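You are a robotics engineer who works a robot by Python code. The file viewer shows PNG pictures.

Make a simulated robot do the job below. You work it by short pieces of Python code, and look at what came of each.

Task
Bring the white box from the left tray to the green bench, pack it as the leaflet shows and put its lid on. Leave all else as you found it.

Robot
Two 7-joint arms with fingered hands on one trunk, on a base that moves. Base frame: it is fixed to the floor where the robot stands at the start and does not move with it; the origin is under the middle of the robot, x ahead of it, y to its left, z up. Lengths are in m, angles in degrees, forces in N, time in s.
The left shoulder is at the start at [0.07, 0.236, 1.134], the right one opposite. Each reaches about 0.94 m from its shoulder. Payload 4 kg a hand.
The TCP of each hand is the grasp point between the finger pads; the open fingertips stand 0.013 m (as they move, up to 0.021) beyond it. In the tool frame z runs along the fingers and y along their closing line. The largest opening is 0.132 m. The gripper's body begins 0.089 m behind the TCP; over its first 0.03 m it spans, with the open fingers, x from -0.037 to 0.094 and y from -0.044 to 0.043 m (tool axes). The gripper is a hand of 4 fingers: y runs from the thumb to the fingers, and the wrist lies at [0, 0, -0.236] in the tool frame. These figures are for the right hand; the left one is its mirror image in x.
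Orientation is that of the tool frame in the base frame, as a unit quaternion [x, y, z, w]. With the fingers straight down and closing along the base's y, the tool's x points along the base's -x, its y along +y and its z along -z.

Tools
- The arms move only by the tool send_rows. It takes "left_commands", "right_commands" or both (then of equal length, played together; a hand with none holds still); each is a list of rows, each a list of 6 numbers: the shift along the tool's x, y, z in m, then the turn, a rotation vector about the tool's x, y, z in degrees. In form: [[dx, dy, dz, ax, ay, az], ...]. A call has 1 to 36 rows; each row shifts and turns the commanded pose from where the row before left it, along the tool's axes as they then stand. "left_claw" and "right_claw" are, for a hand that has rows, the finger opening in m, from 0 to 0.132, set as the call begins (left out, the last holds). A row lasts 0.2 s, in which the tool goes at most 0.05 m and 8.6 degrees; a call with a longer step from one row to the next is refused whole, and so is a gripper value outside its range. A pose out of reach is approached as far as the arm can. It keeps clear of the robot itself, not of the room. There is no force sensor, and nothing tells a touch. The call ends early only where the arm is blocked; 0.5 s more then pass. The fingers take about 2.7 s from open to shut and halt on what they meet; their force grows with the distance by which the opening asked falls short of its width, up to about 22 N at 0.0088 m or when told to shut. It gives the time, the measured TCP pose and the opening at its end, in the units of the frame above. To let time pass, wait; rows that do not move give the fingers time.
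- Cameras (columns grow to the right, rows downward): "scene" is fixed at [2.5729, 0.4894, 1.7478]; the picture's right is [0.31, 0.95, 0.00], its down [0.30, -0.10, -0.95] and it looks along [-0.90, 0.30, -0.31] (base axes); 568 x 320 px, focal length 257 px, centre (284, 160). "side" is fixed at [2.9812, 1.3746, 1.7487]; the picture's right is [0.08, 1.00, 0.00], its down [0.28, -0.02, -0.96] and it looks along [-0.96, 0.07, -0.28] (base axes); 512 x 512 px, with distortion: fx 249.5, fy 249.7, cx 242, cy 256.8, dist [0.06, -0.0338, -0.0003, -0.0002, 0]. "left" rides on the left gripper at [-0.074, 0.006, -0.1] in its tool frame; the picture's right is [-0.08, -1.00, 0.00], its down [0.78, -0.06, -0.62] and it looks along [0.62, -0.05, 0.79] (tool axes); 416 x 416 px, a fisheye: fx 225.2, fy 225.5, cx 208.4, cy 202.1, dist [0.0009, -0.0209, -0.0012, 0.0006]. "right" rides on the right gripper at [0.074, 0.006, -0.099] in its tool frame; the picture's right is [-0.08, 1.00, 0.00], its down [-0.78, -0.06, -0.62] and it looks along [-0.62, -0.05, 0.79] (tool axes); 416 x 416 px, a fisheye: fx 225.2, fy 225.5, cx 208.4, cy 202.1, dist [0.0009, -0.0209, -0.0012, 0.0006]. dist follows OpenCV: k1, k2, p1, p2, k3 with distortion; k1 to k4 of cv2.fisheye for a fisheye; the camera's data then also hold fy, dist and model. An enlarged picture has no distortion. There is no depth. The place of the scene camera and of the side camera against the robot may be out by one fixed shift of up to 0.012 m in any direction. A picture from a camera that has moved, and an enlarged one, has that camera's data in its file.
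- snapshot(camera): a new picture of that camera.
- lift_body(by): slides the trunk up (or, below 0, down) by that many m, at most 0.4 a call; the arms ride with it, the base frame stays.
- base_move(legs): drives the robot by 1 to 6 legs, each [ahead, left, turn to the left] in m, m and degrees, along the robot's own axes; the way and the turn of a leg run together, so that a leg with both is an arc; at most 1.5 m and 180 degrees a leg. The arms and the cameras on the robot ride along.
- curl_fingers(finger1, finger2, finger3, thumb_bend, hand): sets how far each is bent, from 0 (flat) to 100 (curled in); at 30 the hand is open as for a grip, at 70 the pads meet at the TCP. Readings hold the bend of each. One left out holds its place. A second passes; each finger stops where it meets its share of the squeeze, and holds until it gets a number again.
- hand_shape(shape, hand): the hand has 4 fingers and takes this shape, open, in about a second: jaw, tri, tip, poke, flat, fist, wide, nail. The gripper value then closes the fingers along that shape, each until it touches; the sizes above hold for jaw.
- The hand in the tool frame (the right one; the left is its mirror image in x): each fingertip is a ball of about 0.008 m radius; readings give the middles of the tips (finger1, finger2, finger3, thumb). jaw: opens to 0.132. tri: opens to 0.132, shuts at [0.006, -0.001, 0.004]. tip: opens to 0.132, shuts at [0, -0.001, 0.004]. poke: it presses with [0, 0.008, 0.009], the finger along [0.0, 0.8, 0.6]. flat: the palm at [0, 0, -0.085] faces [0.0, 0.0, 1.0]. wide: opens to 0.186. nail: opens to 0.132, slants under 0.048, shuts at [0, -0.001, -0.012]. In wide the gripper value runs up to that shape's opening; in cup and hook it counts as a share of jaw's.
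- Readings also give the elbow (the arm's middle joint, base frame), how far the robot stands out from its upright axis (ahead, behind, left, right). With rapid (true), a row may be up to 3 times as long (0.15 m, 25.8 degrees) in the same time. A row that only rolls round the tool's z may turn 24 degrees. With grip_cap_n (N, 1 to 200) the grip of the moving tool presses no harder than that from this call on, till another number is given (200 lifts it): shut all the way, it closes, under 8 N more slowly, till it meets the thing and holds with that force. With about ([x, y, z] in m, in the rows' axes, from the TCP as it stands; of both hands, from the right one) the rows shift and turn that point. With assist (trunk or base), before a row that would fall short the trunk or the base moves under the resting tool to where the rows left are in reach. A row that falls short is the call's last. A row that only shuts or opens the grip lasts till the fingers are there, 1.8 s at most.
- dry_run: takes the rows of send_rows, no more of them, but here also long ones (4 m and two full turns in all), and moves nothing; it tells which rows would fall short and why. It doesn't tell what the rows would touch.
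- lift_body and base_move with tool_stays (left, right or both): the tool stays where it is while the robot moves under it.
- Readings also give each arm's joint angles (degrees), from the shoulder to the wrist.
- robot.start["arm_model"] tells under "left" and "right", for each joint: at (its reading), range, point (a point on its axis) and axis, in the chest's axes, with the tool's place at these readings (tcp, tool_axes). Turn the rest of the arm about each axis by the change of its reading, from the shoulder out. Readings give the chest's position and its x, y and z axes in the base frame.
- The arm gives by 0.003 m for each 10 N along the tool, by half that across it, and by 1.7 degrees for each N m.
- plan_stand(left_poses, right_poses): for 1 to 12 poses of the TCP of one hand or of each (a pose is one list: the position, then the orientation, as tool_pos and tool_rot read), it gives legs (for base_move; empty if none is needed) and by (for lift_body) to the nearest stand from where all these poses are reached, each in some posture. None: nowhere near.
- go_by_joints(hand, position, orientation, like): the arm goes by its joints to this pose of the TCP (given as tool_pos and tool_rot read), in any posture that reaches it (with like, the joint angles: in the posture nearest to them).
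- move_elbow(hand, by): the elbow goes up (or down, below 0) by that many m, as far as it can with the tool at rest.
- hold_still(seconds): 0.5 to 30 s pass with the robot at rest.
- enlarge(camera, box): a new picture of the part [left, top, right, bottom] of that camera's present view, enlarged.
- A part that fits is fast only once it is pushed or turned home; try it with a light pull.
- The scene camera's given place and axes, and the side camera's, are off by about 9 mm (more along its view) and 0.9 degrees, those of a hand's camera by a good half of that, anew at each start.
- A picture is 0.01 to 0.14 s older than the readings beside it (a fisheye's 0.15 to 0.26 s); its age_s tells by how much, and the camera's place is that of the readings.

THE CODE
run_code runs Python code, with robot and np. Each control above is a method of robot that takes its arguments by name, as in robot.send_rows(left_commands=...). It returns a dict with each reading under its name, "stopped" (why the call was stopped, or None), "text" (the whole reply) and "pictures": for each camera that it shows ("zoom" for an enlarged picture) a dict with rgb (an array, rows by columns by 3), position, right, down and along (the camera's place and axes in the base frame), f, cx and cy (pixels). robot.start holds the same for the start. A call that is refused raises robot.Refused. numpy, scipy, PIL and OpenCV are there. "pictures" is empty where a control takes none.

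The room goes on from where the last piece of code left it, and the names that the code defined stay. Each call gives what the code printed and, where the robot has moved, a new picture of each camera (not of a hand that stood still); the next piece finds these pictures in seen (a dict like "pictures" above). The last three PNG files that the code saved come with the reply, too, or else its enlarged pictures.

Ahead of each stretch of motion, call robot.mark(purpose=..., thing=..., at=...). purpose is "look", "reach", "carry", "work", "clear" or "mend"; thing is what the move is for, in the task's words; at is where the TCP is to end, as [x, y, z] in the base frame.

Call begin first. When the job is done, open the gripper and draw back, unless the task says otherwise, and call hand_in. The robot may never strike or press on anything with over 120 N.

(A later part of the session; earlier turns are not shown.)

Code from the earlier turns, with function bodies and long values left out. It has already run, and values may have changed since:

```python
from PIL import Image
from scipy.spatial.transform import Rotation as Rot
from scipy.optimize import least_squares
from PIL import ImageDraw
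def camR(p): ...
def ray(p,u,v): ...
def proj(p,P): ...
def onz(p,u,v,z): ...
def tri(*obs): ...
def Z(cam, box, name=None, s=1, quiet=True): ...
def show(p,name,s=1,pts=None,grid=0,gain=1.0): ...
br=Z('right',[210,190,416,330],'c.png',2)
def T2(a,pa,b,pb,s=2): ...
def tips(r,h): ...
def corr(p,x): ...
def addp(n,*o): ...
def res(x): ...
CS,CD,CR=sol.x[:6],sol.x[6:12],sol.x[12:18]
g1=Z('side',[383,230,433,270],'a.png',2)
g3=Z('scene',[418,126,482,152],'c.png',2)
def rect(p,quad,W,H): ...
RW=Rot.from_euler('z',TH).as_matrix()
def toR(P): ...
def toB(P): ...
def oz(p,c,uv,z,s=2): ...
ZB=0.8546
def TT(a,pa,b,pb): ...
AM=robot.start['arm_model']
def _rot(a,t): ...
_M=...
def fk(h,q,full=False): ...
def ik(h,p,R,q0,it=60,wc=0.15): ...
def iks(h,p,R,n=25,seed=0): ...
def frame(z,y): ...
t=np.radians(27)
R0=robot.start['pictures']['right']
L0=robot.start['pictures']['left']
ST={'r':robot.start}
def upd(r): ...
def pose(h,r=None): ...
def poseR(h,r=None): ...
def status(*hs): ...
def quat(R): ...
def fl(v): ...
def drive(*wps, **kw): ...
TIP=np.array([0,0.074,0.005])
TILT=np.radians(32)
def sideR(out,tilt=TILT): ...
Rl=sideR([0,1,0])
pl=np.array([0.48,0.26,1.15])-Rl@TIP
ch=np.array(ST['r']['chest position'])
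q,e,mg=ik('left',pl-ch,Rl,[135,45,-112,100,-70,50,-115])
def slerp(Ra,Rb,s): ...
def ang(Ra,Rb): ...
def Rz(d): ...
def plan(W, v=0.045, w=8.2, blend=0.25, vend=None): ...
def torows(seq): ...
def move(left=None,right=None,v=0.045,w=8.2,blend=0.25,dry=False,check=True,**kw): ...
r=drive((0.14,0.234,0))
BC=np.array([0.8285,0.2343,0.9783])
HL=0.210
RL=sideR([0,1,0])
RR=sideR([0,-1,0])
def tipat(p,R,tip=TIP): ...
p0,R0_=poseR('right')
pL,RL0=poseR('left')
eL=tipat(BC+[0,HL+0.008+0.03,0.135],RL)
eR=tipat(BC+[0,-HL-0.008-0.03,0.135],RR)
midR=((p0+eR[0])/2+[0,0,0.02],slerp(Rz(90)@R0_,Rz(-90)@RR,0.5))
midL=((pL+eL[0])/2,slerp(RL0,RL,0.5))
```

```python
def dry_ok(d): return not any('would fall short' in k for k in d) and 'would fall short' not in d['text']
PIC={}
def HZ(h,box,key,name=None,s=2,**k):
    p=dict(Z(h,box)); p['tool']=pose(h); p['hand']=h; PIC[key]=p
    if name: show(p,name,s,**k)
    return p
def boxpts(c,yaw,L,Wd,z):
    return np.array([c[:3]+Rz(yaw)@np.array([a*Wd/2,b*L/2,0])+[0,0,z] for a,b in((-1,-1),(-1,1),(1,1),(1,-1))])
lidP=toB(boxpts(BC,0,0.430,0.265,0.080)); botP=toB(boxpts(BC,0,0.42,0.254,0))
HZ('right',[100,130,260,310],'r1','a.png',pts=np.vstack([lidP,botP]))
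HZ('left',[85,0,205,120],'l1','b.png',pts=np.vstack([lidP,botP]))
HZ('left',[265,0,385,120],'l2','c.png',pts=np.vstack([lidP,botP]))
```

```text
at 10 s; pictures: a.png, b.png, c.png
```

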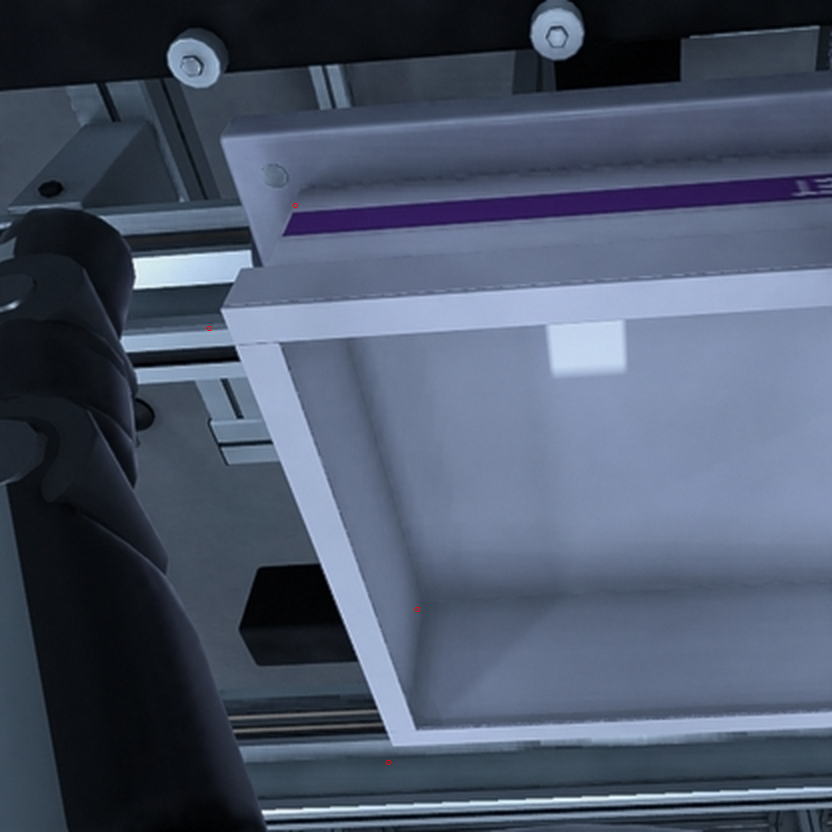

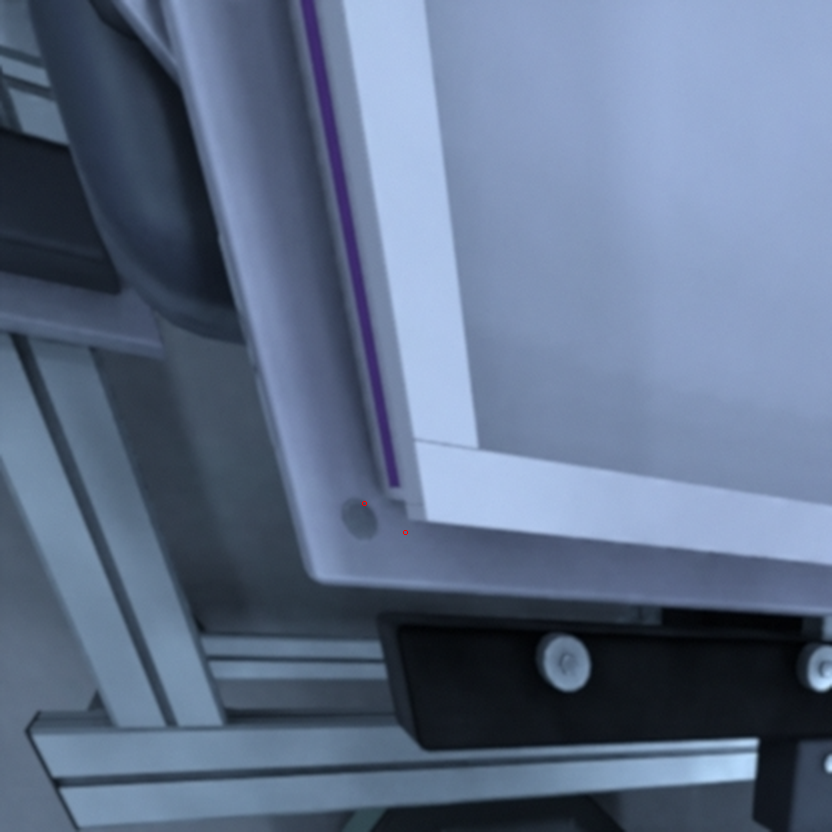

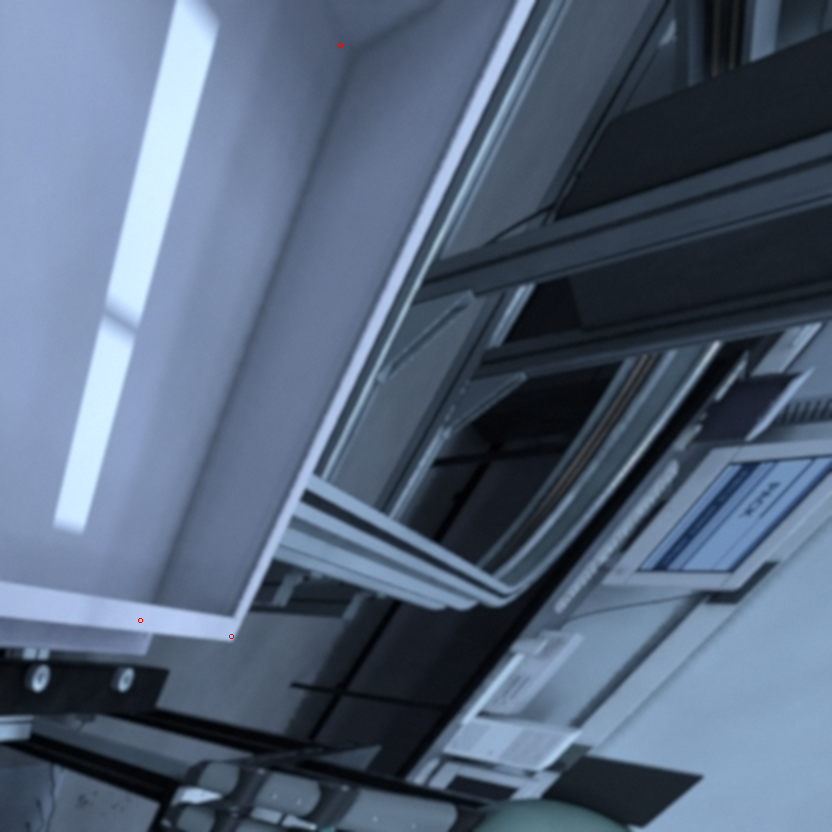

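```python
OBS=[('r1',(221,309),'l3'),('r1',(394,746),'l0'),('l1',(424,520),'l2'),('l2',(235,641),'l3'),('r0',(656,318),'l2'),('r0',(85,309),'l3')]
p=dict(br); p['tool']=pose('right',robot.start); p['hand']='right'; PIC['r0']=p
robot.mark(purpose='reach',thing='white box',at=fl(toB(eR[0])))
upd(robot.lift_body(by=0.10))
p0,R0_=poseR('right'); pL,RL0=poseR('left')
eL=tipat(BC+[0,HL+0.008+0.025,0.11],RL); eR=tipat(BC+[0,-HL-0.008-0.025,0.11],RR)
midR=((p0+eR[0])/2+[0,0,0.01],slerp(Rz(90)@R0_,Rz(-90)@RR,0.5))
midL=((pL+eL[0])/2,slerp(RL0,RL,0.5))
move(left=[midL,eL],right=[midR,eR]); status()
```

```text
left 24 rows, off [0.7 1.8 0.2] mm 0.36 deg w 0.1318
right 24 rows, off [-2.4  0.8  1.8] mm 0.08 deg w 0.1318
t 17.5 base(room) [0.1414 0.2338] -0.15 chest z 1.2329
left [0.8292 0.419  1.132 ] y [ 0.0047  0.846  -0.5331] z [-0.0016 -0.5331 -0.846 ] w 0.1318 bend [30.0, 30.0, 30.0, 30.0] 
    q [122.3, 25.1, -132.2, 57.3, -53.8, 65.4, -132.0] elb [0.4993 0.5931 1.3914]
right [0.8261 0.0522 1.1336] y [ 0.0012 -0.8483 -0.5295] z [ 0.0001  0.5295 -0.8483] w 0.1318 bend [30.0, 30.0, 30.0, 30.0] 
    q [125.0, 25.4, -136.9, 61.9, -42.9, 66.0, -122.6] elb [ 0.491  -0.1329  1.4052]
at 18 s; pictures: scene, right, left, side
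```

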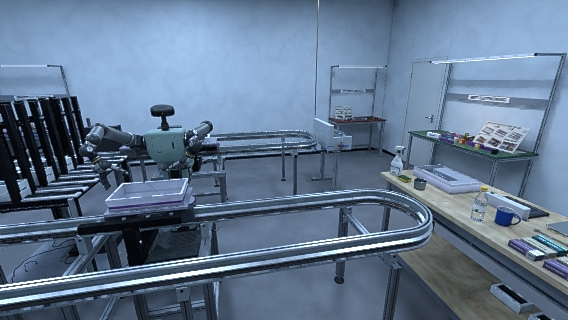

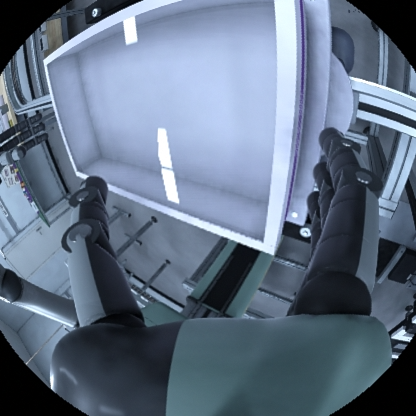

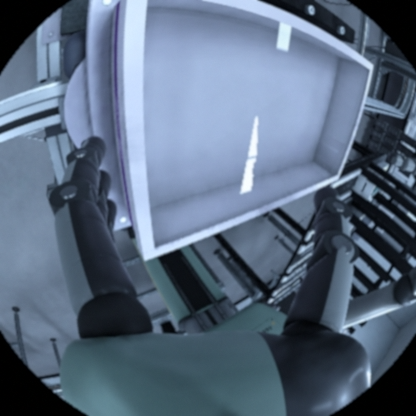

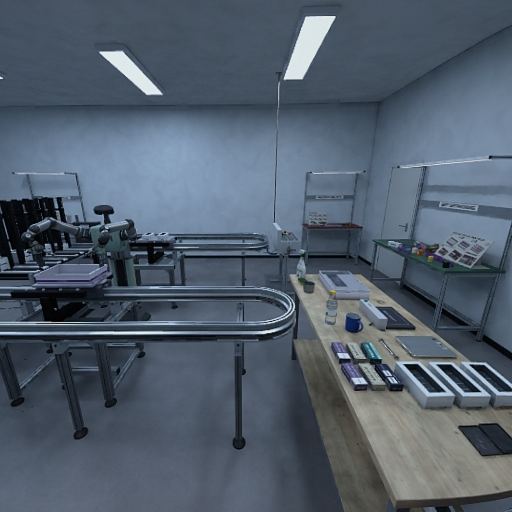

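```python
def crop(h,P,half,key):
    p=robot.snapshot(camera=h)['pictures'][h] if key not in() else None
    u,v=proj(p,P)[0]; u=int(np.clip(u,half,416-half)); v=int(np.clip(v,half,416-half))
    return HZ(h,[u-half,v-half,u+half,v+half],key)
def sheet(keys,name,s=1.25,pts=None,cols=3,gain=1.0):
    ims=[]
    for k in keys:
        show(PIC[k],'t_.jpg',s,pts,grid=50,gain=gain); im=Image.open('t_.jpg').copy(); ImageDraw.Draw(im).text((30,30),k,fill=(255,0,0)); ims.append(im)
    w,h_=ims[0].size; rows=(len(ims)+cols-1)//cols; S=Image.new('RGB',(w*min(cols,len(ims)),h_*rows))
    for i,im in enumerate(ims): S.paste(im,((i%cols)*w,(i//cols)*h_))
    S.save(name)
LN=['l3','l2','l1','l0']
for h,idx in(('right',(0,1,2)),('left',(1,0,3))):
    for i in idx: crop(h,lidP[i],35,h[0]+'2'+LN[i])
sheet(['r2l3','r2l2','r2l1','l2l2','l2l3','l2l0'],'a.png',1,lidP)
```

```text
at 18 s; pictures: a.png
```

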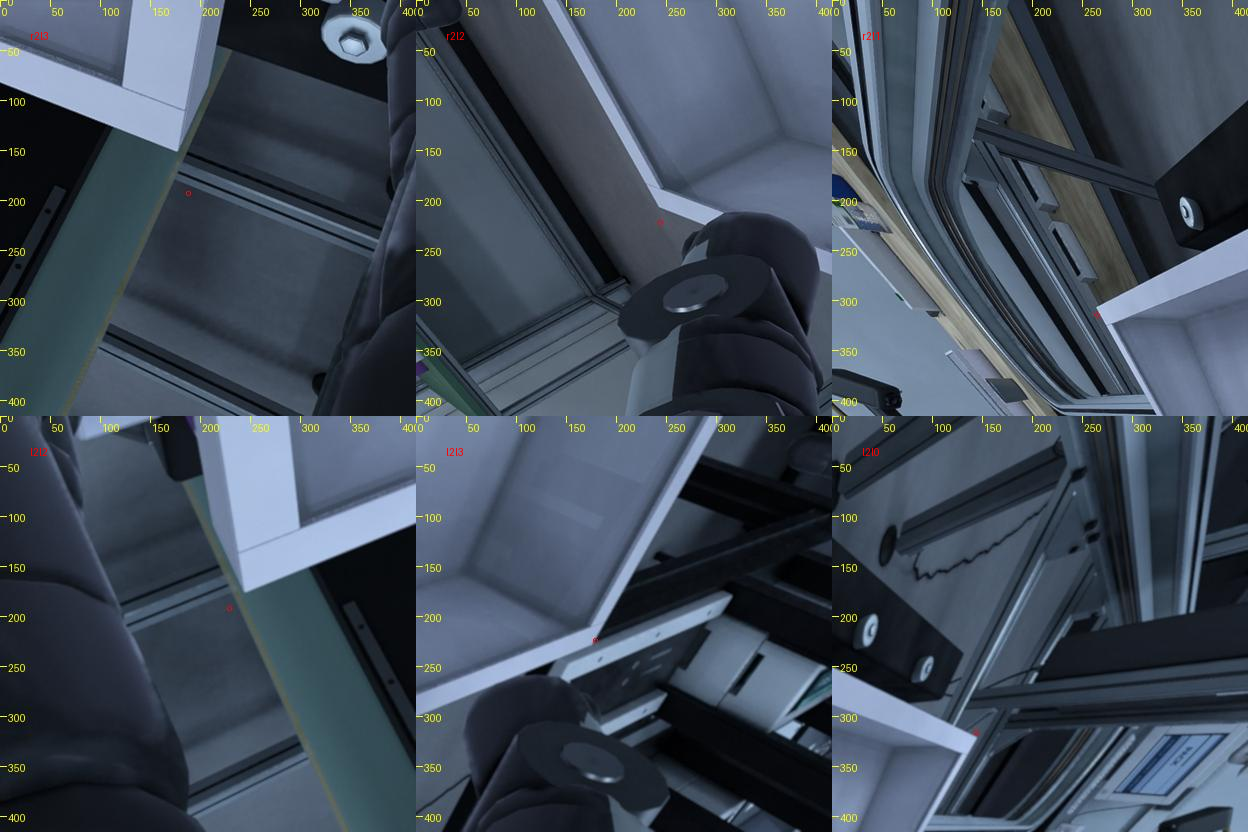

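```python
OBS+=[(k,(2*u,2*v),k[2:]) for k,(u,v) in (('r2l3',(178.5,152)),('r2l2',(243,205.5)),('r2l1',(265,308)),('l2l2',(244.5,176)),('l2l3',(179,226)),('l2l0',(146,318.5)))]
HE={'left':np.zeros(6),'right':np.zeros(6)}
def hc(p,x=None):
    x=HE[p['hand']] if x is None else x; Rt=p['tool'][1]
    return corr(p,np.r_[Rt@x[:3],Rt@x[3:]])
def res(x):
    he={'left':x[:6],'right':x[6:12]}; P=toB(boxpts(x[12:15],x[15],x[16],x[17],0)); r=[]
    for k,uv,n in OBS:
        p=PIC[k]; r+=list((proj(hc(p,he[p['hand']]),P[LN.index(n)])[0]*2-uv)/2.5)
    r+=list(x[:3]/0.003)+list(x[3:6]/0.35)+list(x[6:9]/0.003)+list(x[9:12]/0.35)
    r+=list((x[12:15]-[0.8285,0.2343,1.0585])/[0.008,0.004,0.003])+[x[15]/0.5,(x[16]-0.430)/0.003,(x[17]-0.265)/0.003]
    return np.array(r)
sol=least_squares(res,np.r_[np.zeros(12),0.8285,0.2343,1.0585,0,0.43,0.265]); x=sol.x
print(x[:6],x[6:12],x[12:]); print(sol.fun.round(1))
print(np.sqrt(np.diag(np.linalg.inv(sol.jac.T@sol.jac))))
```

```text
[-0.0008  0.0044 -0.001  -0.0786  0.0362 -0.3172] [-0.0024 -0.0011 -0.0043 -0.2904 -0.2359 -0.0275] [ 0.8304  0.2348  1.0566 -0.2204  0.4277  0.2648]
[-0.2  0.5 -1.  -0.2  0.1  0.2 -0.9 -1.1  0.2  0.2  1.1 -0.1 -0.1 -0.   0.6  0.4 -0.2 -0.6 -0.3  0.   0.6 -0.2 -0.1  0.5 -0.3  1.5 -0.3 -0.2  0.1 -0.9 -0.8
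 -0.4 -1.4 -0.8 -0.7 -0.1  0.2  0.1 -0.6 -0.4 -0.8 -0.1]
[0.0013 0.0019 0.0015 0.1097 0.1971 0.1432 0.001  0.001  0.0019 0.0905 0.1475 0.1472 0.0007 0.0008 0.0017 0.1437 0.0015 0.001 ]
at 18 s; pictures: none, as the robot has not moved
```

```python
HE['left']=x[:6].copy(); HE['right']=x[6:12].copy()
BC=np.array([0.8304,0.2348,0.977]); HL=0.209
def both(c,d,z,yaw=0,tilt=TILT):
    o=Rz(yaw)@np.array([0,1.,0])
    return tipat(c+o*d+[0,0,z],sideR(o,tilt)),tipat(c-o*d+[0,0,z],sideR(-o,tilt))
def tipsR(h): return toR(tips(ST['r'],h))
a=both(BC,HL+0.008+0.016,0.030); b=both(BC,HL+0.008+0.003,0.028)
robot.mark(purpose='reach',thing='white box',at=fl(toB(b[1][0])))
move(left=[a[0],b[0]],right=[a[1],b[1]],v=[0.03,0.01]); status()
print(tipsR('left')-BC); print(tipsR('right')-BC)
```

```text
left 6 rows, off [1.3 0.3 0.2] mm 0.44 deg w 0.1318
right 6 rows, off [ 0.1 -3.2  0.8] mm 0.06 deg w 0.1318
t 19.9 base(room) [0.1414 0.2338] -0.15 chest z 1.2315
left [0.8317 0.395  1.0487] y [-0.0028  0.8517 -0.5241] z [ 0.0021 -0.5241 -0.8517] w 0.1318 bend [30.0, 30.0, 30.0, 30.0] 
    q [114.3, 27.6, -126.3, 62.9, -49.5, 54.1, -128.3] elb [0.5116 0.6054 1.3443]
right [0.8305 0.0717 1.0493] y [-0.0007 -0.8483 -0.5295] z [ 0.0007  0.5295 -0.8483] w 0.1318 bend [30.0, 30.0, 30.0, 30.0] 
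    q [116.1, 27.0, -130.9, 64.6, -42.3, 55.9, -123.3] elb [ 0.5076 -0.138   1.3534]
[[ 0.0242  0.2208  0.0287]
 [ 0.0006  0.221   0.0292]
 [-0.0216  0.2206  0.0281]
 [ 0.002   0.0935  0.1084]]
[[ 0.0236 -0.2228  0.0293]
 [ 0.0001 -0.2233  0.0285]
 [-0.0229 -0.223   0.0288]
 [-0.0003 -0.0972  0.1091]]
at 20 s; pictures: scene, right, left, side
```

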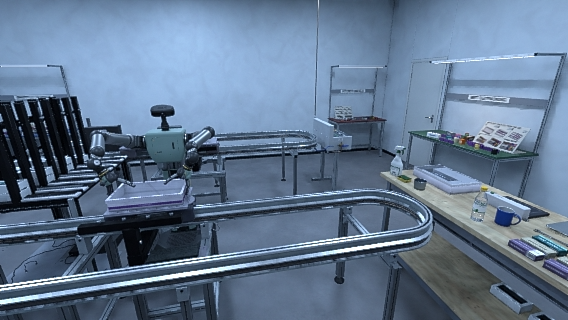

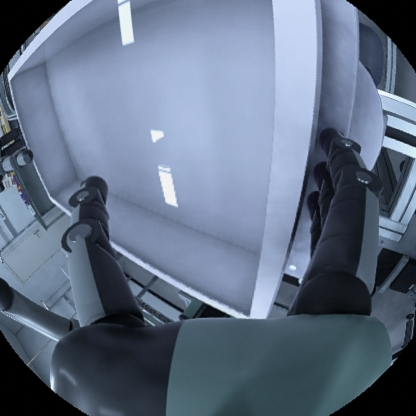

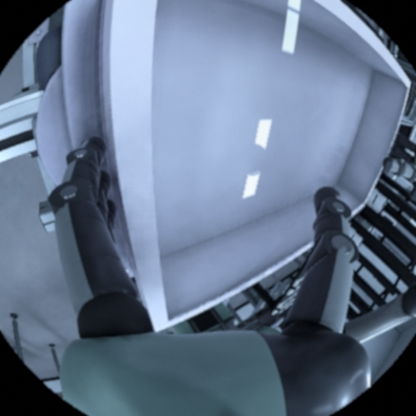

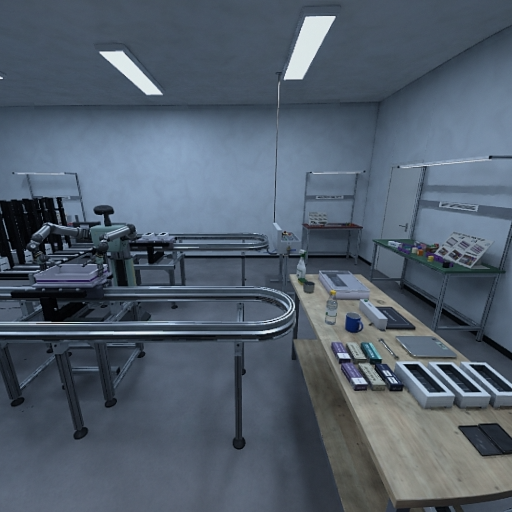

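```python
def rel(left=None,right=None,**kw):
    a={}
    for h,ds in(('left',left),('right',right)):
        if ds is None: continue
        p,R=poseR(h); ds=np.atleast_2d(ds); a[h]=[(p+d,R) for d in ds]
    return move(**a,**kw)
rel(left=[0,-0.0085,0],right=[0,0.0105,0],v=0.004); status()
print(tipsR('left')-BC); print(tipsR('right')-BC); print(ST['r']['left_fingertips'],ST['r']['right_fingertips'])
```

```text
left 4 rows, off [-1.4  1.9  0.3] mm 0.2 deg w 0.1319
right 4 rows, off [ 1.3  0.3 -1.6] mm 0.47 deg w 0.1318
t 21.1 base(room) [0.1414 0.2338] -0.15 chest z 1.2315
left [0.8303 0.3884 1.049 ] y [-0.0053  0.8526 -0.5225] z [ 0.0006 -0.5226 -0.8526] w 0.1319 bend [28.0, 28.0, 28.0, 29.0] 
    q [114.2, 26.9, -125.9, 62.9, -49.7, 53.8, -127.5] elb [0.5125 0.6009 1.346 ]
right [0.8318 0.0825 1.0477] y [-0.0005 -0.8527 -0.5225] z [ 0.0011  0.5225 -0.8527] w 0.1318 bend [28.0, 28.0, 28.0, 29.0] 
    q [116.0, 26.3, -130.3, 65.0, -42.5, 55.0, -122.4] elb [ 0.51   -0.132   1.3567]
[[ 0.0231  0.217   0.029 ]
 [-0.      0.2161  0.0286]
 [-0.0234  0.2163  0.0289]
 [ 0.0001  0.0872  0.1093]]
[[ 0.0238 -0.2148  0.0283]
 [ 0.0017 -0.2149  0.0274]
 [-0.0216 -0.215   0.027 ]
 [ 0.0011 -0.0848  0.107 ]]
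[[-0.0236, 0.0764, 0.0036], [-0.0005, 0.076, 0.0043], [0.0229, 0.0761, 0.004], [0.0002, -0.0761, 0.0029]] [[0.0225, 0.0754, 0.0035], [0.0004, 0.076, 0.0042], [-0.0229, 0.0763, 0.0045], [-0.0003, -0.0765, 0.0043]]
at 21 s; pictures: scene, right, left, side
```

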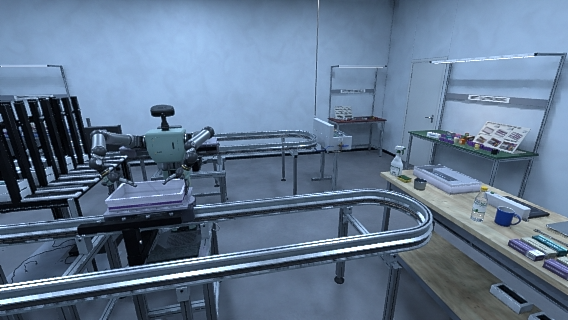

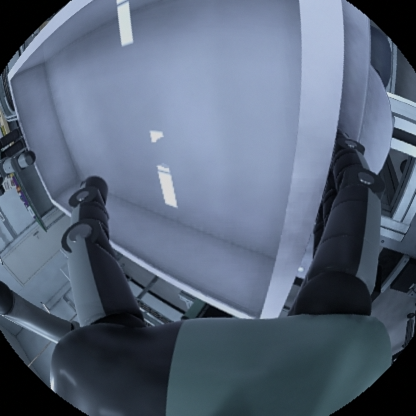

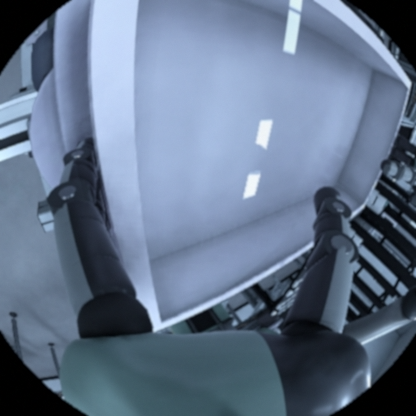

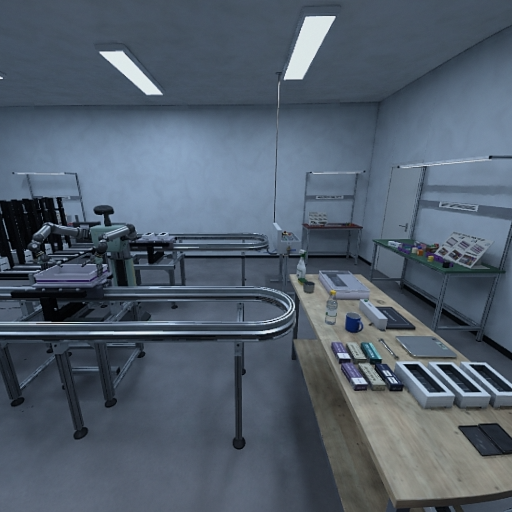

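```python
robot.mark(purpose='carry',thing='white box',at=fl(toB([0.83,0.082,1.10])))
rel(left=[[0,-0.0015,0],[0,-0.0015,0.05]],right=[[0,0.0015,0],[0,0.0015,0.05]],v=[0.002,0.02]); status()
print(tipsR('left')-BC); print(tipsR('right')-BC); print(ST['r']['left_fingertips'],ST['r']['right_fingertips'])
show(Z('side',[20,225,130,315]),'a.png',2)
```

```text
left 5 rows, off [ 0.3  2.  -1.3] mm 0.44 deg w 0.1317
right 5 rows, off [-1.8 -4.2 -1.5] mm 0.38 deg w 0.1317
t 22.6 base(room) [0.1414 0.2338] -0.15 chest z 1.2315
left [0.8306 0.3889 1.0977] y [-0.0099  0.8558 -0.5173] z [-0.0006 -0.5173 -0.8558] w 0.1317 bend [30.0, 30.0, 29.0, 29.0] 
    q [119.1, 25.1, -127.8, 60.9, -52.3, 58.6, -127.5] elb [0.5067 0.592  1.3791]
right [0.8299 0.0798 1.0962] y [-0.0068 -0.8537 -0.5207] z [ 0.0009  0.5207 -0.8538] w 0.1317 bend [30.0, 30.0, 29.0, 29.0] 
    q [120.6, 24.6, -131.7, 63.1, -44.9, 59.8, -122.1] elb [ 0.4997 -0.127   1.3813]
[[ 0.023   0.2153  0.0784]
 [ 0.0001  0.2143  0.0783]
 [-0.0239  0.2157  0.0779]
 [ 0.001   0.0877  0.1572]]
[[ 0.0221 -0.215   0.0764]
 [-0.0003 -0.2153  0.0767]
 [-0.0244 -0.2167  0.076 ]
 [-0.0002 -0.0875  0.1554]]
[[-0.0235, 0.074, 0.0046], [-0.0006, 0.0734, 0.0052], [0.0234, 0.0751, 0.0048], [0.0, -0.0757, 0.0031]] [[0.0231, 0.0733, 0.0053], [0.0007, 0.0736, 0.0049], [-0.0234, 0.0753, 0.0047], [-0.0003, -0.0765, 0.0043]]
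at 23 s; pictures: scene, right, left, side, a.png
```

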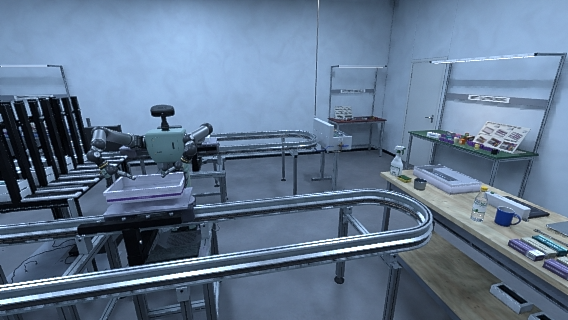

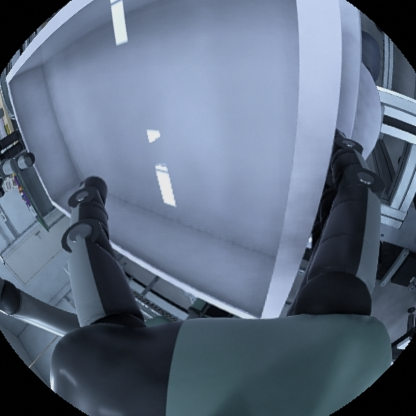

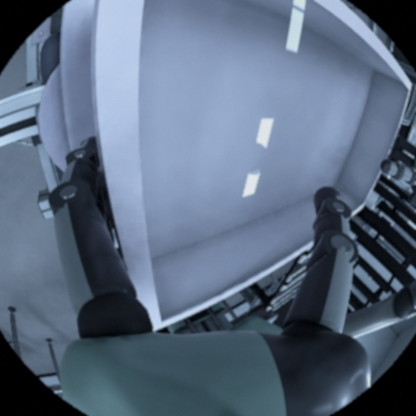

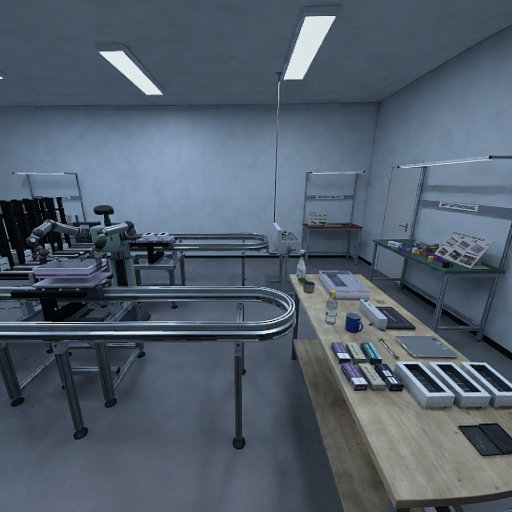

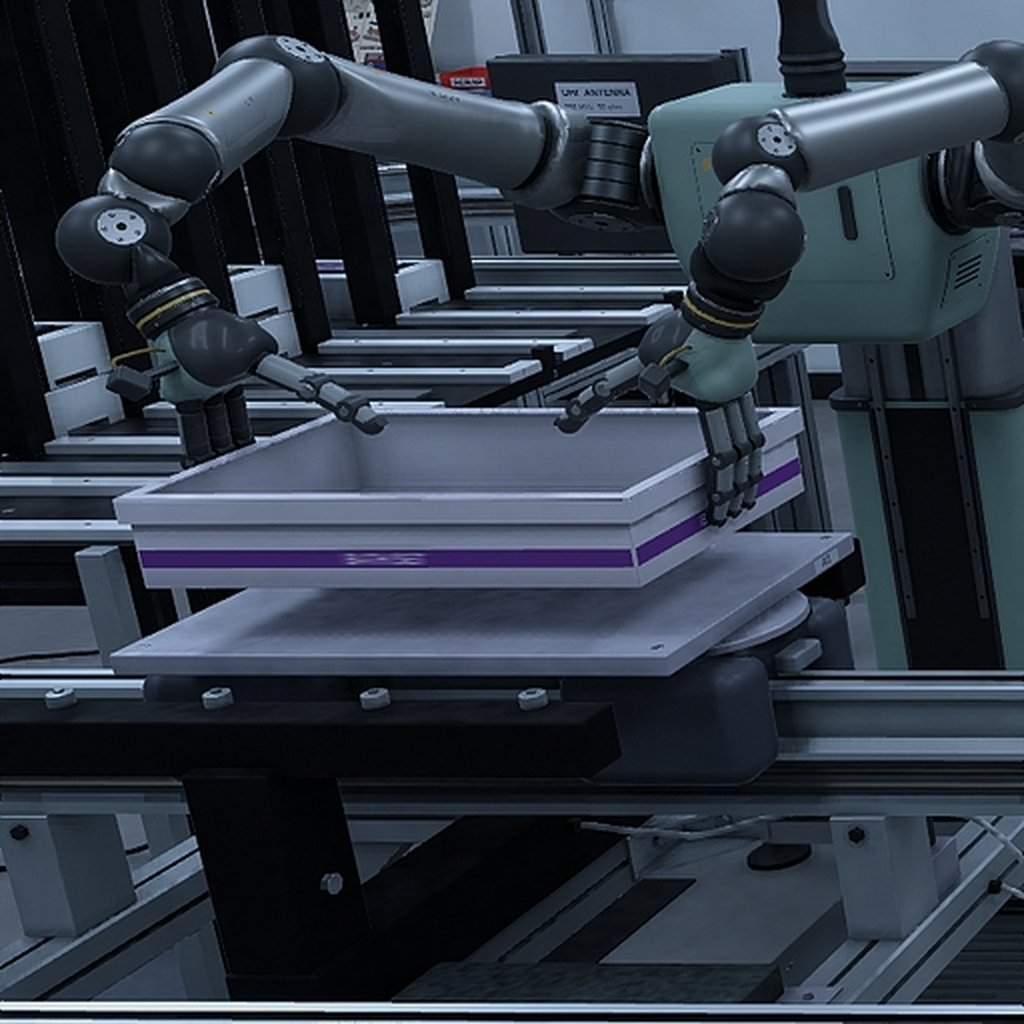

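```python
print('L1 top',[oz(g1,CD,uv,0.895) for uv in((205,321),(220,316),(440,378),(535,400),(628,424),(700,438))])
print('L1 top s',[oz(g3,CS,uv,0.895) for uv in((197,194),(412,232),(497,246),(580,261),(668,275))])
print('grey',[oz(g1,CD,uv,0.9145) for uv in((638,317),(735,321),(793,381),(700,375))], oz(g1,CD,(624,388),ZB))
print('post',[oz(g1,CD,uv,ZB) for uv in((553,291),(590,297),(607,296))],[oz(g3,CS,uv,ZB) for uv in((353,158),(385,163),(400,162))])
print('sham',[oz(g1,CD,uv,0.9145) for uv in((113,327),(185,321),(396,378),(330,390))])
gl=Z('side',[370,228,414,262],'a.png',2)
gl2=Z('scene',[405,122,450,147],'b.png',2)
```

```text
L1 top [array([-0.9552,  3.8847,  0.895 ]), array([-0.9714,  3.9042,  0.895 ]), array([-0.7774,  3.9461,  0.895 ]), array([-0.713 ,  3.9712,  0.895 ]), array([-0.6453,  3.9907,  0.895 ]), array([-0.6068,  4.0131,  0.895 ])]
L1 top s [array([-0.9551,  3.8847,  0.895 ]), array([-0.7725,  3.9447,  0.895 ]), array([-0.7076,  3.9704,  0.895 ]), array([-0.6416,  3.9907,  0.895 ]), array([-0.5796,  4.0175,  0.895 ])]
grey [array([-0.8793,  4.1395,  0.9145]), array([-0.8661,  4.198 ,  0.9145]), array([-0.685 ,  4.1201,  0.9145]), array([-0.7027,  4.0703,  0.9145])] [-0.9167  4.1639  0.8546]
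post [array([-1.237 ,  4.309 ,  0.8546]), array([-1.2155,  4.3238,  0.8546]), array([-1.2189,  4.3387,  0.8546])] [array([-1.2323,  4.3051,  0.8546]), array([-1.2038,  4.316 ,  0.8546]), array([-1.2045,  4.3337,  0.8546])]
sham [array([-0.8501,  3.7608,  0.9145]), array([-0.8687,  3.8205,  0.9145]), array([-0.6951,  3.8653,  0.9145]), array([-0.661 ,  3.8023,  0.9145])]
at 23 s; pictures: a.png, b.png
```

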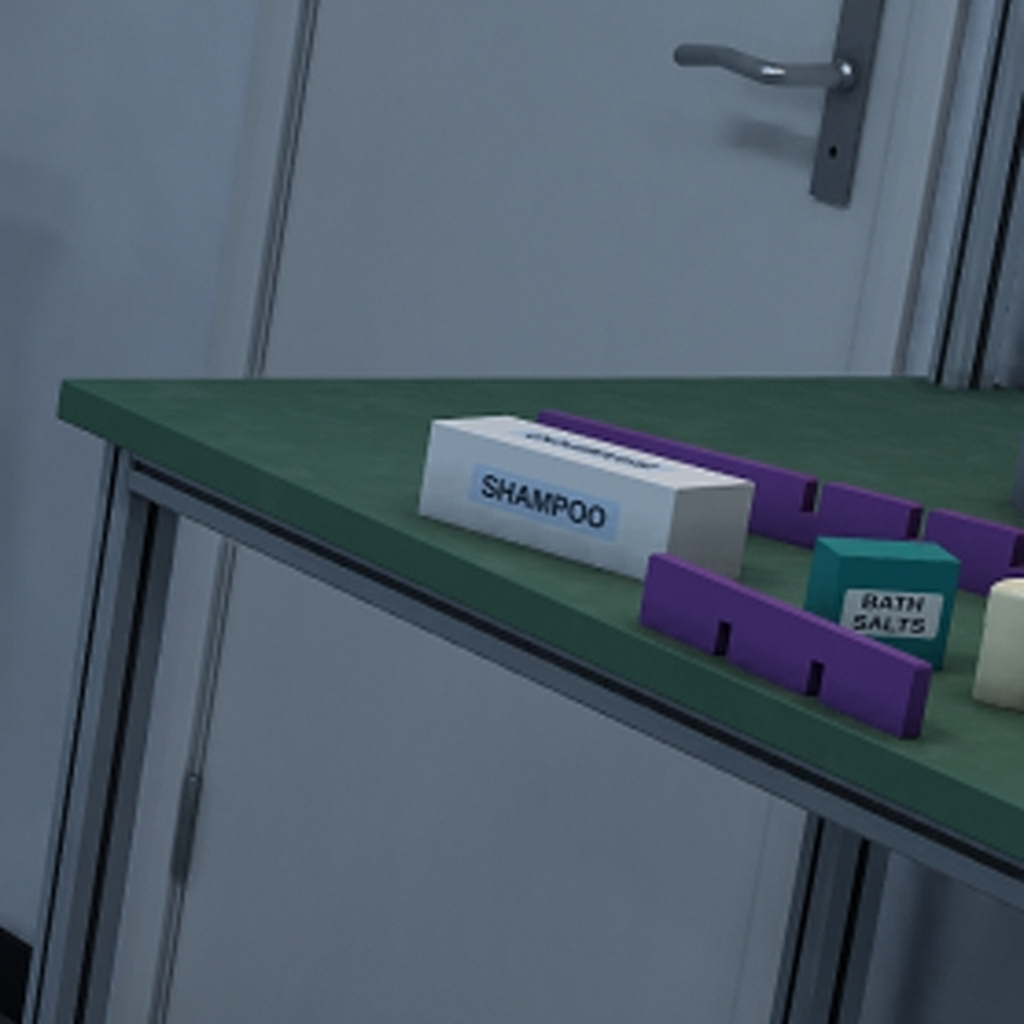

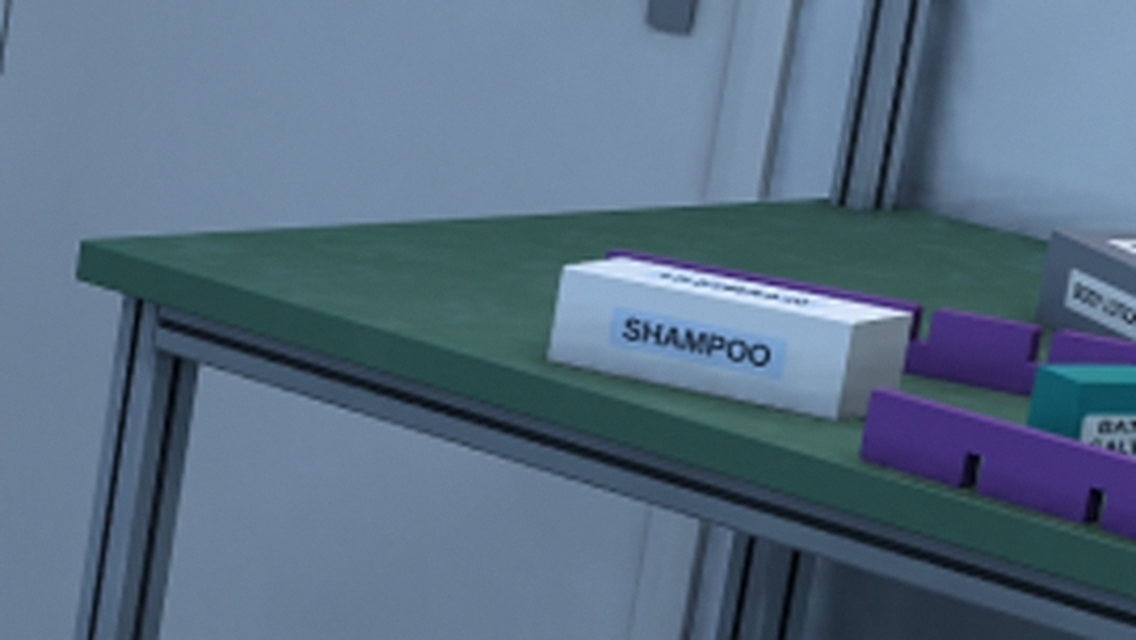

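```python
from scipy.spatial import ConvexHull
def rectp(c,yaw,L,W): 
    t=np.radians(yaw); a=np.array([np.cos(t),np.sin(t)]); b=np.array([-a[1],a[0]]); c=np.array(c[:2])
    return np.array([c-a*L/2-b*W/2,c+a*L/2-b*W/2,c+a*L/2+b*W/2,c-a*L/2+b*W/2])
def sep(A,B):
    best=-9
    for P in(A,B):
        for i in range(2):
            e=P[i+1]-P[i]; n=np.array([-e[1],e[0]])/np.hypot(*e); a=A@n; b=B@n
            best=max(best,a.min()-b.max(),b.min()-a.max())
    return best
OB=[rectp((-0.769,3.953),18.5,0.405,0.012),rectp((-0.781,4.132),-20,0.187,0.06),rectp((-0.768,3.812),13,0.19,0.06),rectp((-1.215,4.32),0,0.04,0.04),rectp((-1,4.47),0,3,0.2),rectp((-0.653,4.295),0,0.055,0.055)]
def inb(P): return np.minimum(np.minimum(P[...,0]+1.246,P[...,1]-3.729),4.35-P[...,1])
def lidsup(c,yaw):
    R=rectp(c,yaw,0.428,0.265); pts=np.vstack([R[i]+np.linspace(0,1,40)[:,None]*(R[(i+1)%4]-R[i]) for i in range(4)]); pts=pts[inb(pts)>0]
    try: H=ConvexHull(pts)
    except Exception: return -1
    return -(H.equations[:,:2]@np.array(c[:2])+H.equations[:,2]).max()
def score(x,det=False):
    B=rectp(x[:2],x[2],0.428,0.265); L=rectp(x[3:5],x[5],0.428,0.265)
    Bf=rectp(x[:2],x[2],0.51,0.08); Lf=rectp(x[3:5],x[5],0.51,0.08)
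    cl=min([sep(B,o) for o in OB]+[sep(L,o) for o in OB]+[sep(B,L)]+[sep(Bf,o)+0.01 for o in OB+[L]]+[sep(Lf,o)+0.01 for o in OB+[B]])
    ov=-inb(rectp(x[:2],x[2],0.418,0.254)).min(); ls=lidsup(x[3:5],x[5])
    if det: return cl,ov,ls
    return max(ov,-0.005)+10*max(0,0.012-cl)+3*max(0,0.045-ls)
from scipy.optimize import differential_evolution
for bb in([(-1.25,-0.9),(3.95,4.25),(-50,50),(-1.25,-0.9),(3.7,4.0),(-50,50)],[(-1.25,-0.9),(3.8,4.25),(40,140),(-1.25,-0.9),(3.7,4.3),(-90,90)]):
    s=differential_evolution(score,bb,seed=1,maxiter=80,popsize=10,tol=1e-4,polish=False); print(s.x,s.fun,score(s.x,True))
```

```text
[ -1.1204   4.1679  13.1309  -1.0628   3.7739 -47.5424] 0.10792156912099092 (np.float64(0.012293680438306023), np.float64(0.10677511666439554), np.float64(0.04461784918113487))
[-1.0733  4.1039 78.1945 -1.1073  3.7011  8.8187] 0.3655314277645202 (np.float64(0.013299162332924394), np.float64(-0.0055977940668383575), np.float64(-0.07851047592150673))
at 23 s; pictures: none, as the robot has not moved
```

```python
def score2(x,det=False):
    B=rectp(x[:2],x[2],0.428,0.265); L=rectp(x[3:5],x[5],0.428,0.265)
    Bf=rectp(x[:2],x[2],0.49,0.07); Lf=rectp(x[3:5],x[5],0.50,0.07)
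    cl=min([sep(B,o) for o in OB]+[sep(L,o) for o in OB]+[sep(B,L)]+[sep(Bf,o)+0.005 for o in OB+[L]]+[sep(Lf,o)+0.005 for o in OB+[B]])
    ov=-inb(rectp(x[:2],x[2],0.418,0.254)).min(); ls=lidsup(x[3:5],x[5])
    if det: return np.round([cl,ov,ls],3)
    return max(ov,-0.005)+10*max(0,0.010-cl)+2*max(0,0.05-ls)
sols=[]
for bb in([(-1.25,-0.9),(4.05,4.25),(-30,30),(-1.25,-1.0),(3.8,3.95),(-25,25)],[(-1.25,-0.9),(4.05,4.25),(-30,40),(-1.25,-0.9),(3.7,3.9),(-70,-25)],[(-1.25,-1.0),(3.75,3.95),(-60,30),(-1.25,-0.9),(4.05,4.25),(-40,40)]):
    s=differential_evolution(score2,bb,seed=2,maxiter=90,popsize=10,tol=1e-4,polish=False); print(s.x,s.fun,score2(s.x,True)); sols.append(s.x)
im=Image.new('RGB',(1500,600),'white'); d=ImageDraw.Draw(im)
for i,x_ in enumerate(sols):
    f=lambda P:[(i*500+(p[0]+1.5)*500,(4.6-p[1])*500) for p in P]
    d.polygon(f(rectp((-0.9,4.04),0,0.692,0.621)),fill=(150,200,150))
    for o in OB[:4]+OB[5:]: d.polygon(f(o),fill='purple')
    d.polygon(f(rectp(x_[:2],x_[2],0.428,0.265)),outline='black'); d.polygon(f(rectp(x_[3:5],x_[5],0.428,0.265)),outline='blue')
im.save('a.png')
```

```text
[-1.1072  4.1238 -8.2229 -1.1955  3.8562 -8.7164] 0.08882424519723725 [0.01  0.086 0.049]
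[ -1.1147   4.1698  11.0183  -1.0742   3.7801 -65.0052] 0.09828626713944902 [0.01  0.098 0.05 ]
[-1.1472  3.75   -2.9335 -1.154   4.0715 -7.9849] 0.11652607430782469 [0.01  0.117 0.087]
at 23 s; pictures: a.png
```

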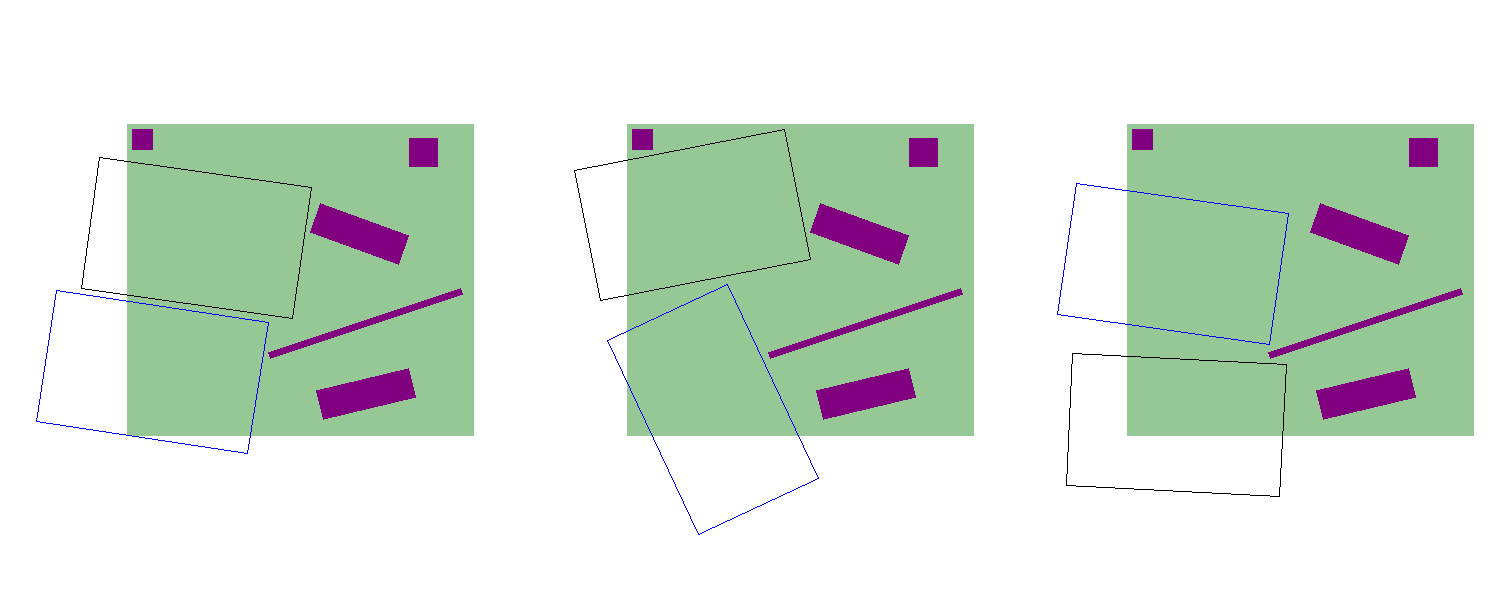

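```python
print('base corners',tri((R0,416-412/2.5,416-977/2.5),(L0,592/2.5,250/2.5)),tri((R0,416-533/2.5,416-971/2.5),(L0,698/2.5,265/2.5)))
for z in(0.15,0.25): print(z,[onz(L0,u/2.5,v/2.5,z)[:2].round(3) for u,v in((592,250),(698,265),(748,350),(735,415),(503,318),(497,408),(560,478))])
bl=Z('side',[360,228,512,380],'a.png',2); show(Z('side',[60,290,150,380]),'b.png',2,gain=2)
```

```text
base corners (array([0.2658, 0.1062, 0.1608]), [0.0024, 0.0024]) (array([ 0.2674, -0.113 ,  0.1527]), [0.0008, 0.0008])
0.15 [array([0.266, 0.104]), array([ 0.266, -0.114]), array([ 0.097, -0.269]), array([-0.067, -0.283]), array([0.107, 0.267]), array([-0.104,  0.267]), array([-0.281,  0.106])]
0.25 [array([0.286, 0.118]), array([ 0.286, -0.08 ]), array([ 0.133, -0.221]), array([-0.016, -0.233]), array([0.142, 0.266]), array([-0.05 ,  0.266]), array([-0.211,  0.12 ])]
at 23 s; pictures: a.png, b.png
```

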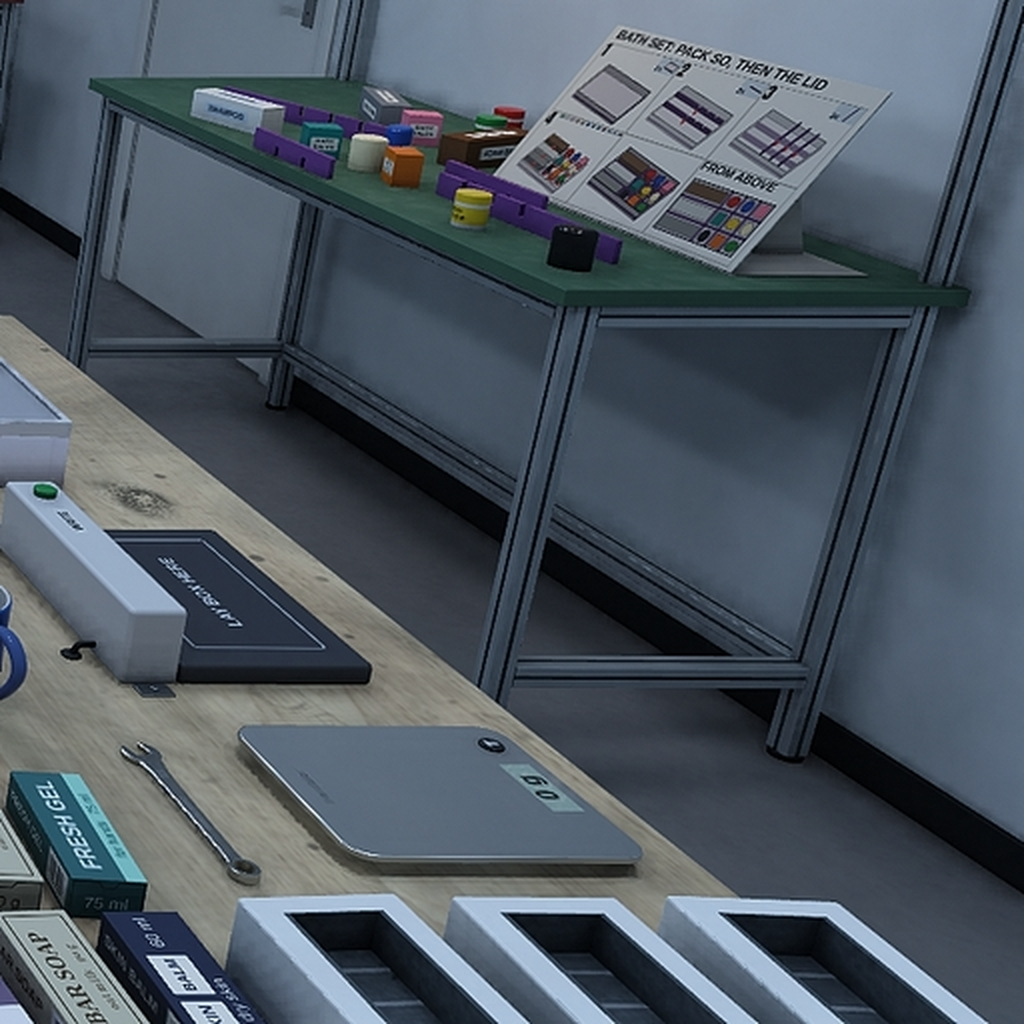

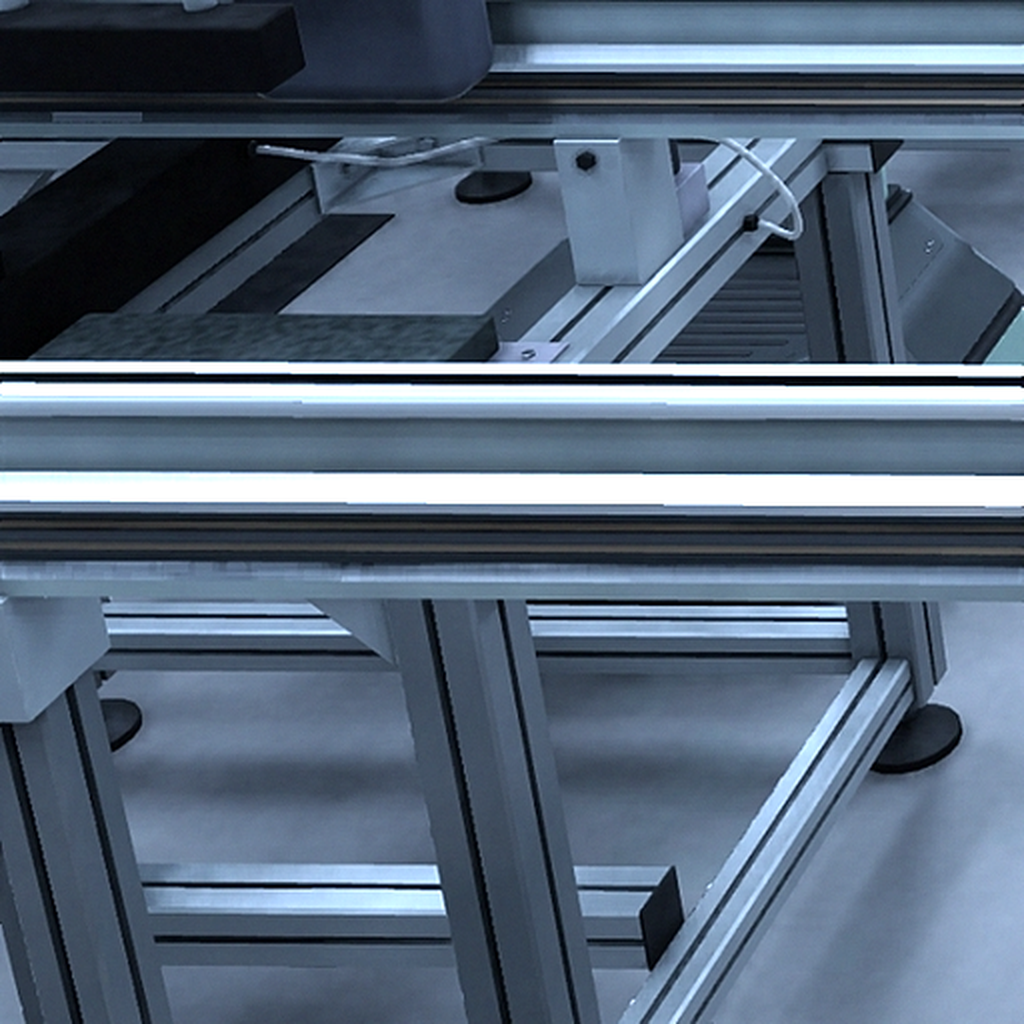

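```python
robot.mark(purpose='carry',thing='white box',at=fl(toB([-0.97,4.13,0.93])))
r=drive((-0.06,0.60,90),(-0.09,1.65,90),(-0.11,2.70,90),(-1.10,3.25,87)); status()
print(ST['r']['left_fingertips'],ST['r']['right_fingertips'])
```

```text
legs [[0.12893, 0.4461, 90.15], [1.05, 0.03, 0.0], [1.05, 0.02, 0.0], [0.52396, 1.00417, -3.0]]
t 99.3 base(room) [-1.0566  3.2422] 86.05 chest z 1.2326
left [-1.1661  3.9388  1.099 ] y [-0.8553  0.0475 -0.5159] z [ 0.5147 -0.0348 -0.8567] w 0.1319 bend [30.0, 30.0, 30.0, 30.0] 
    q [119.1, 25.0, -128.0, 60.7, -52.4, 58.8, -127.6] elb [-1.3924  3.6295  1.376 ]
right [-0.8574  3.9178  1.0972] y [ 0.8522 -0.0624 -0.5194] z [-0.5183  0.0345 -0.8545] w 0.132 bend [30.0, 30.0, 30.0, 30.0] 
    q [120.7, 24.6, -131.7, 63.1, -44.9, 59.8, -122.1] elb [-0.6741  3.5774  1.3814]
[[-0.0235, 0.074, 0.0046], [-0.0006, 0.0734, 0.0052], [0.0234, 0.0741, 0.005], [0.0, -0.0757, 0.0031]] [[0.023, 0.0744, 0.0052], [0.0007, 0.0736, 0.0049], [-0.0231, 0.0742, 0.0046], [-0.0004, -0.0748, 0.0042]]
at 99 s; pictures: scene, right, left, side
```

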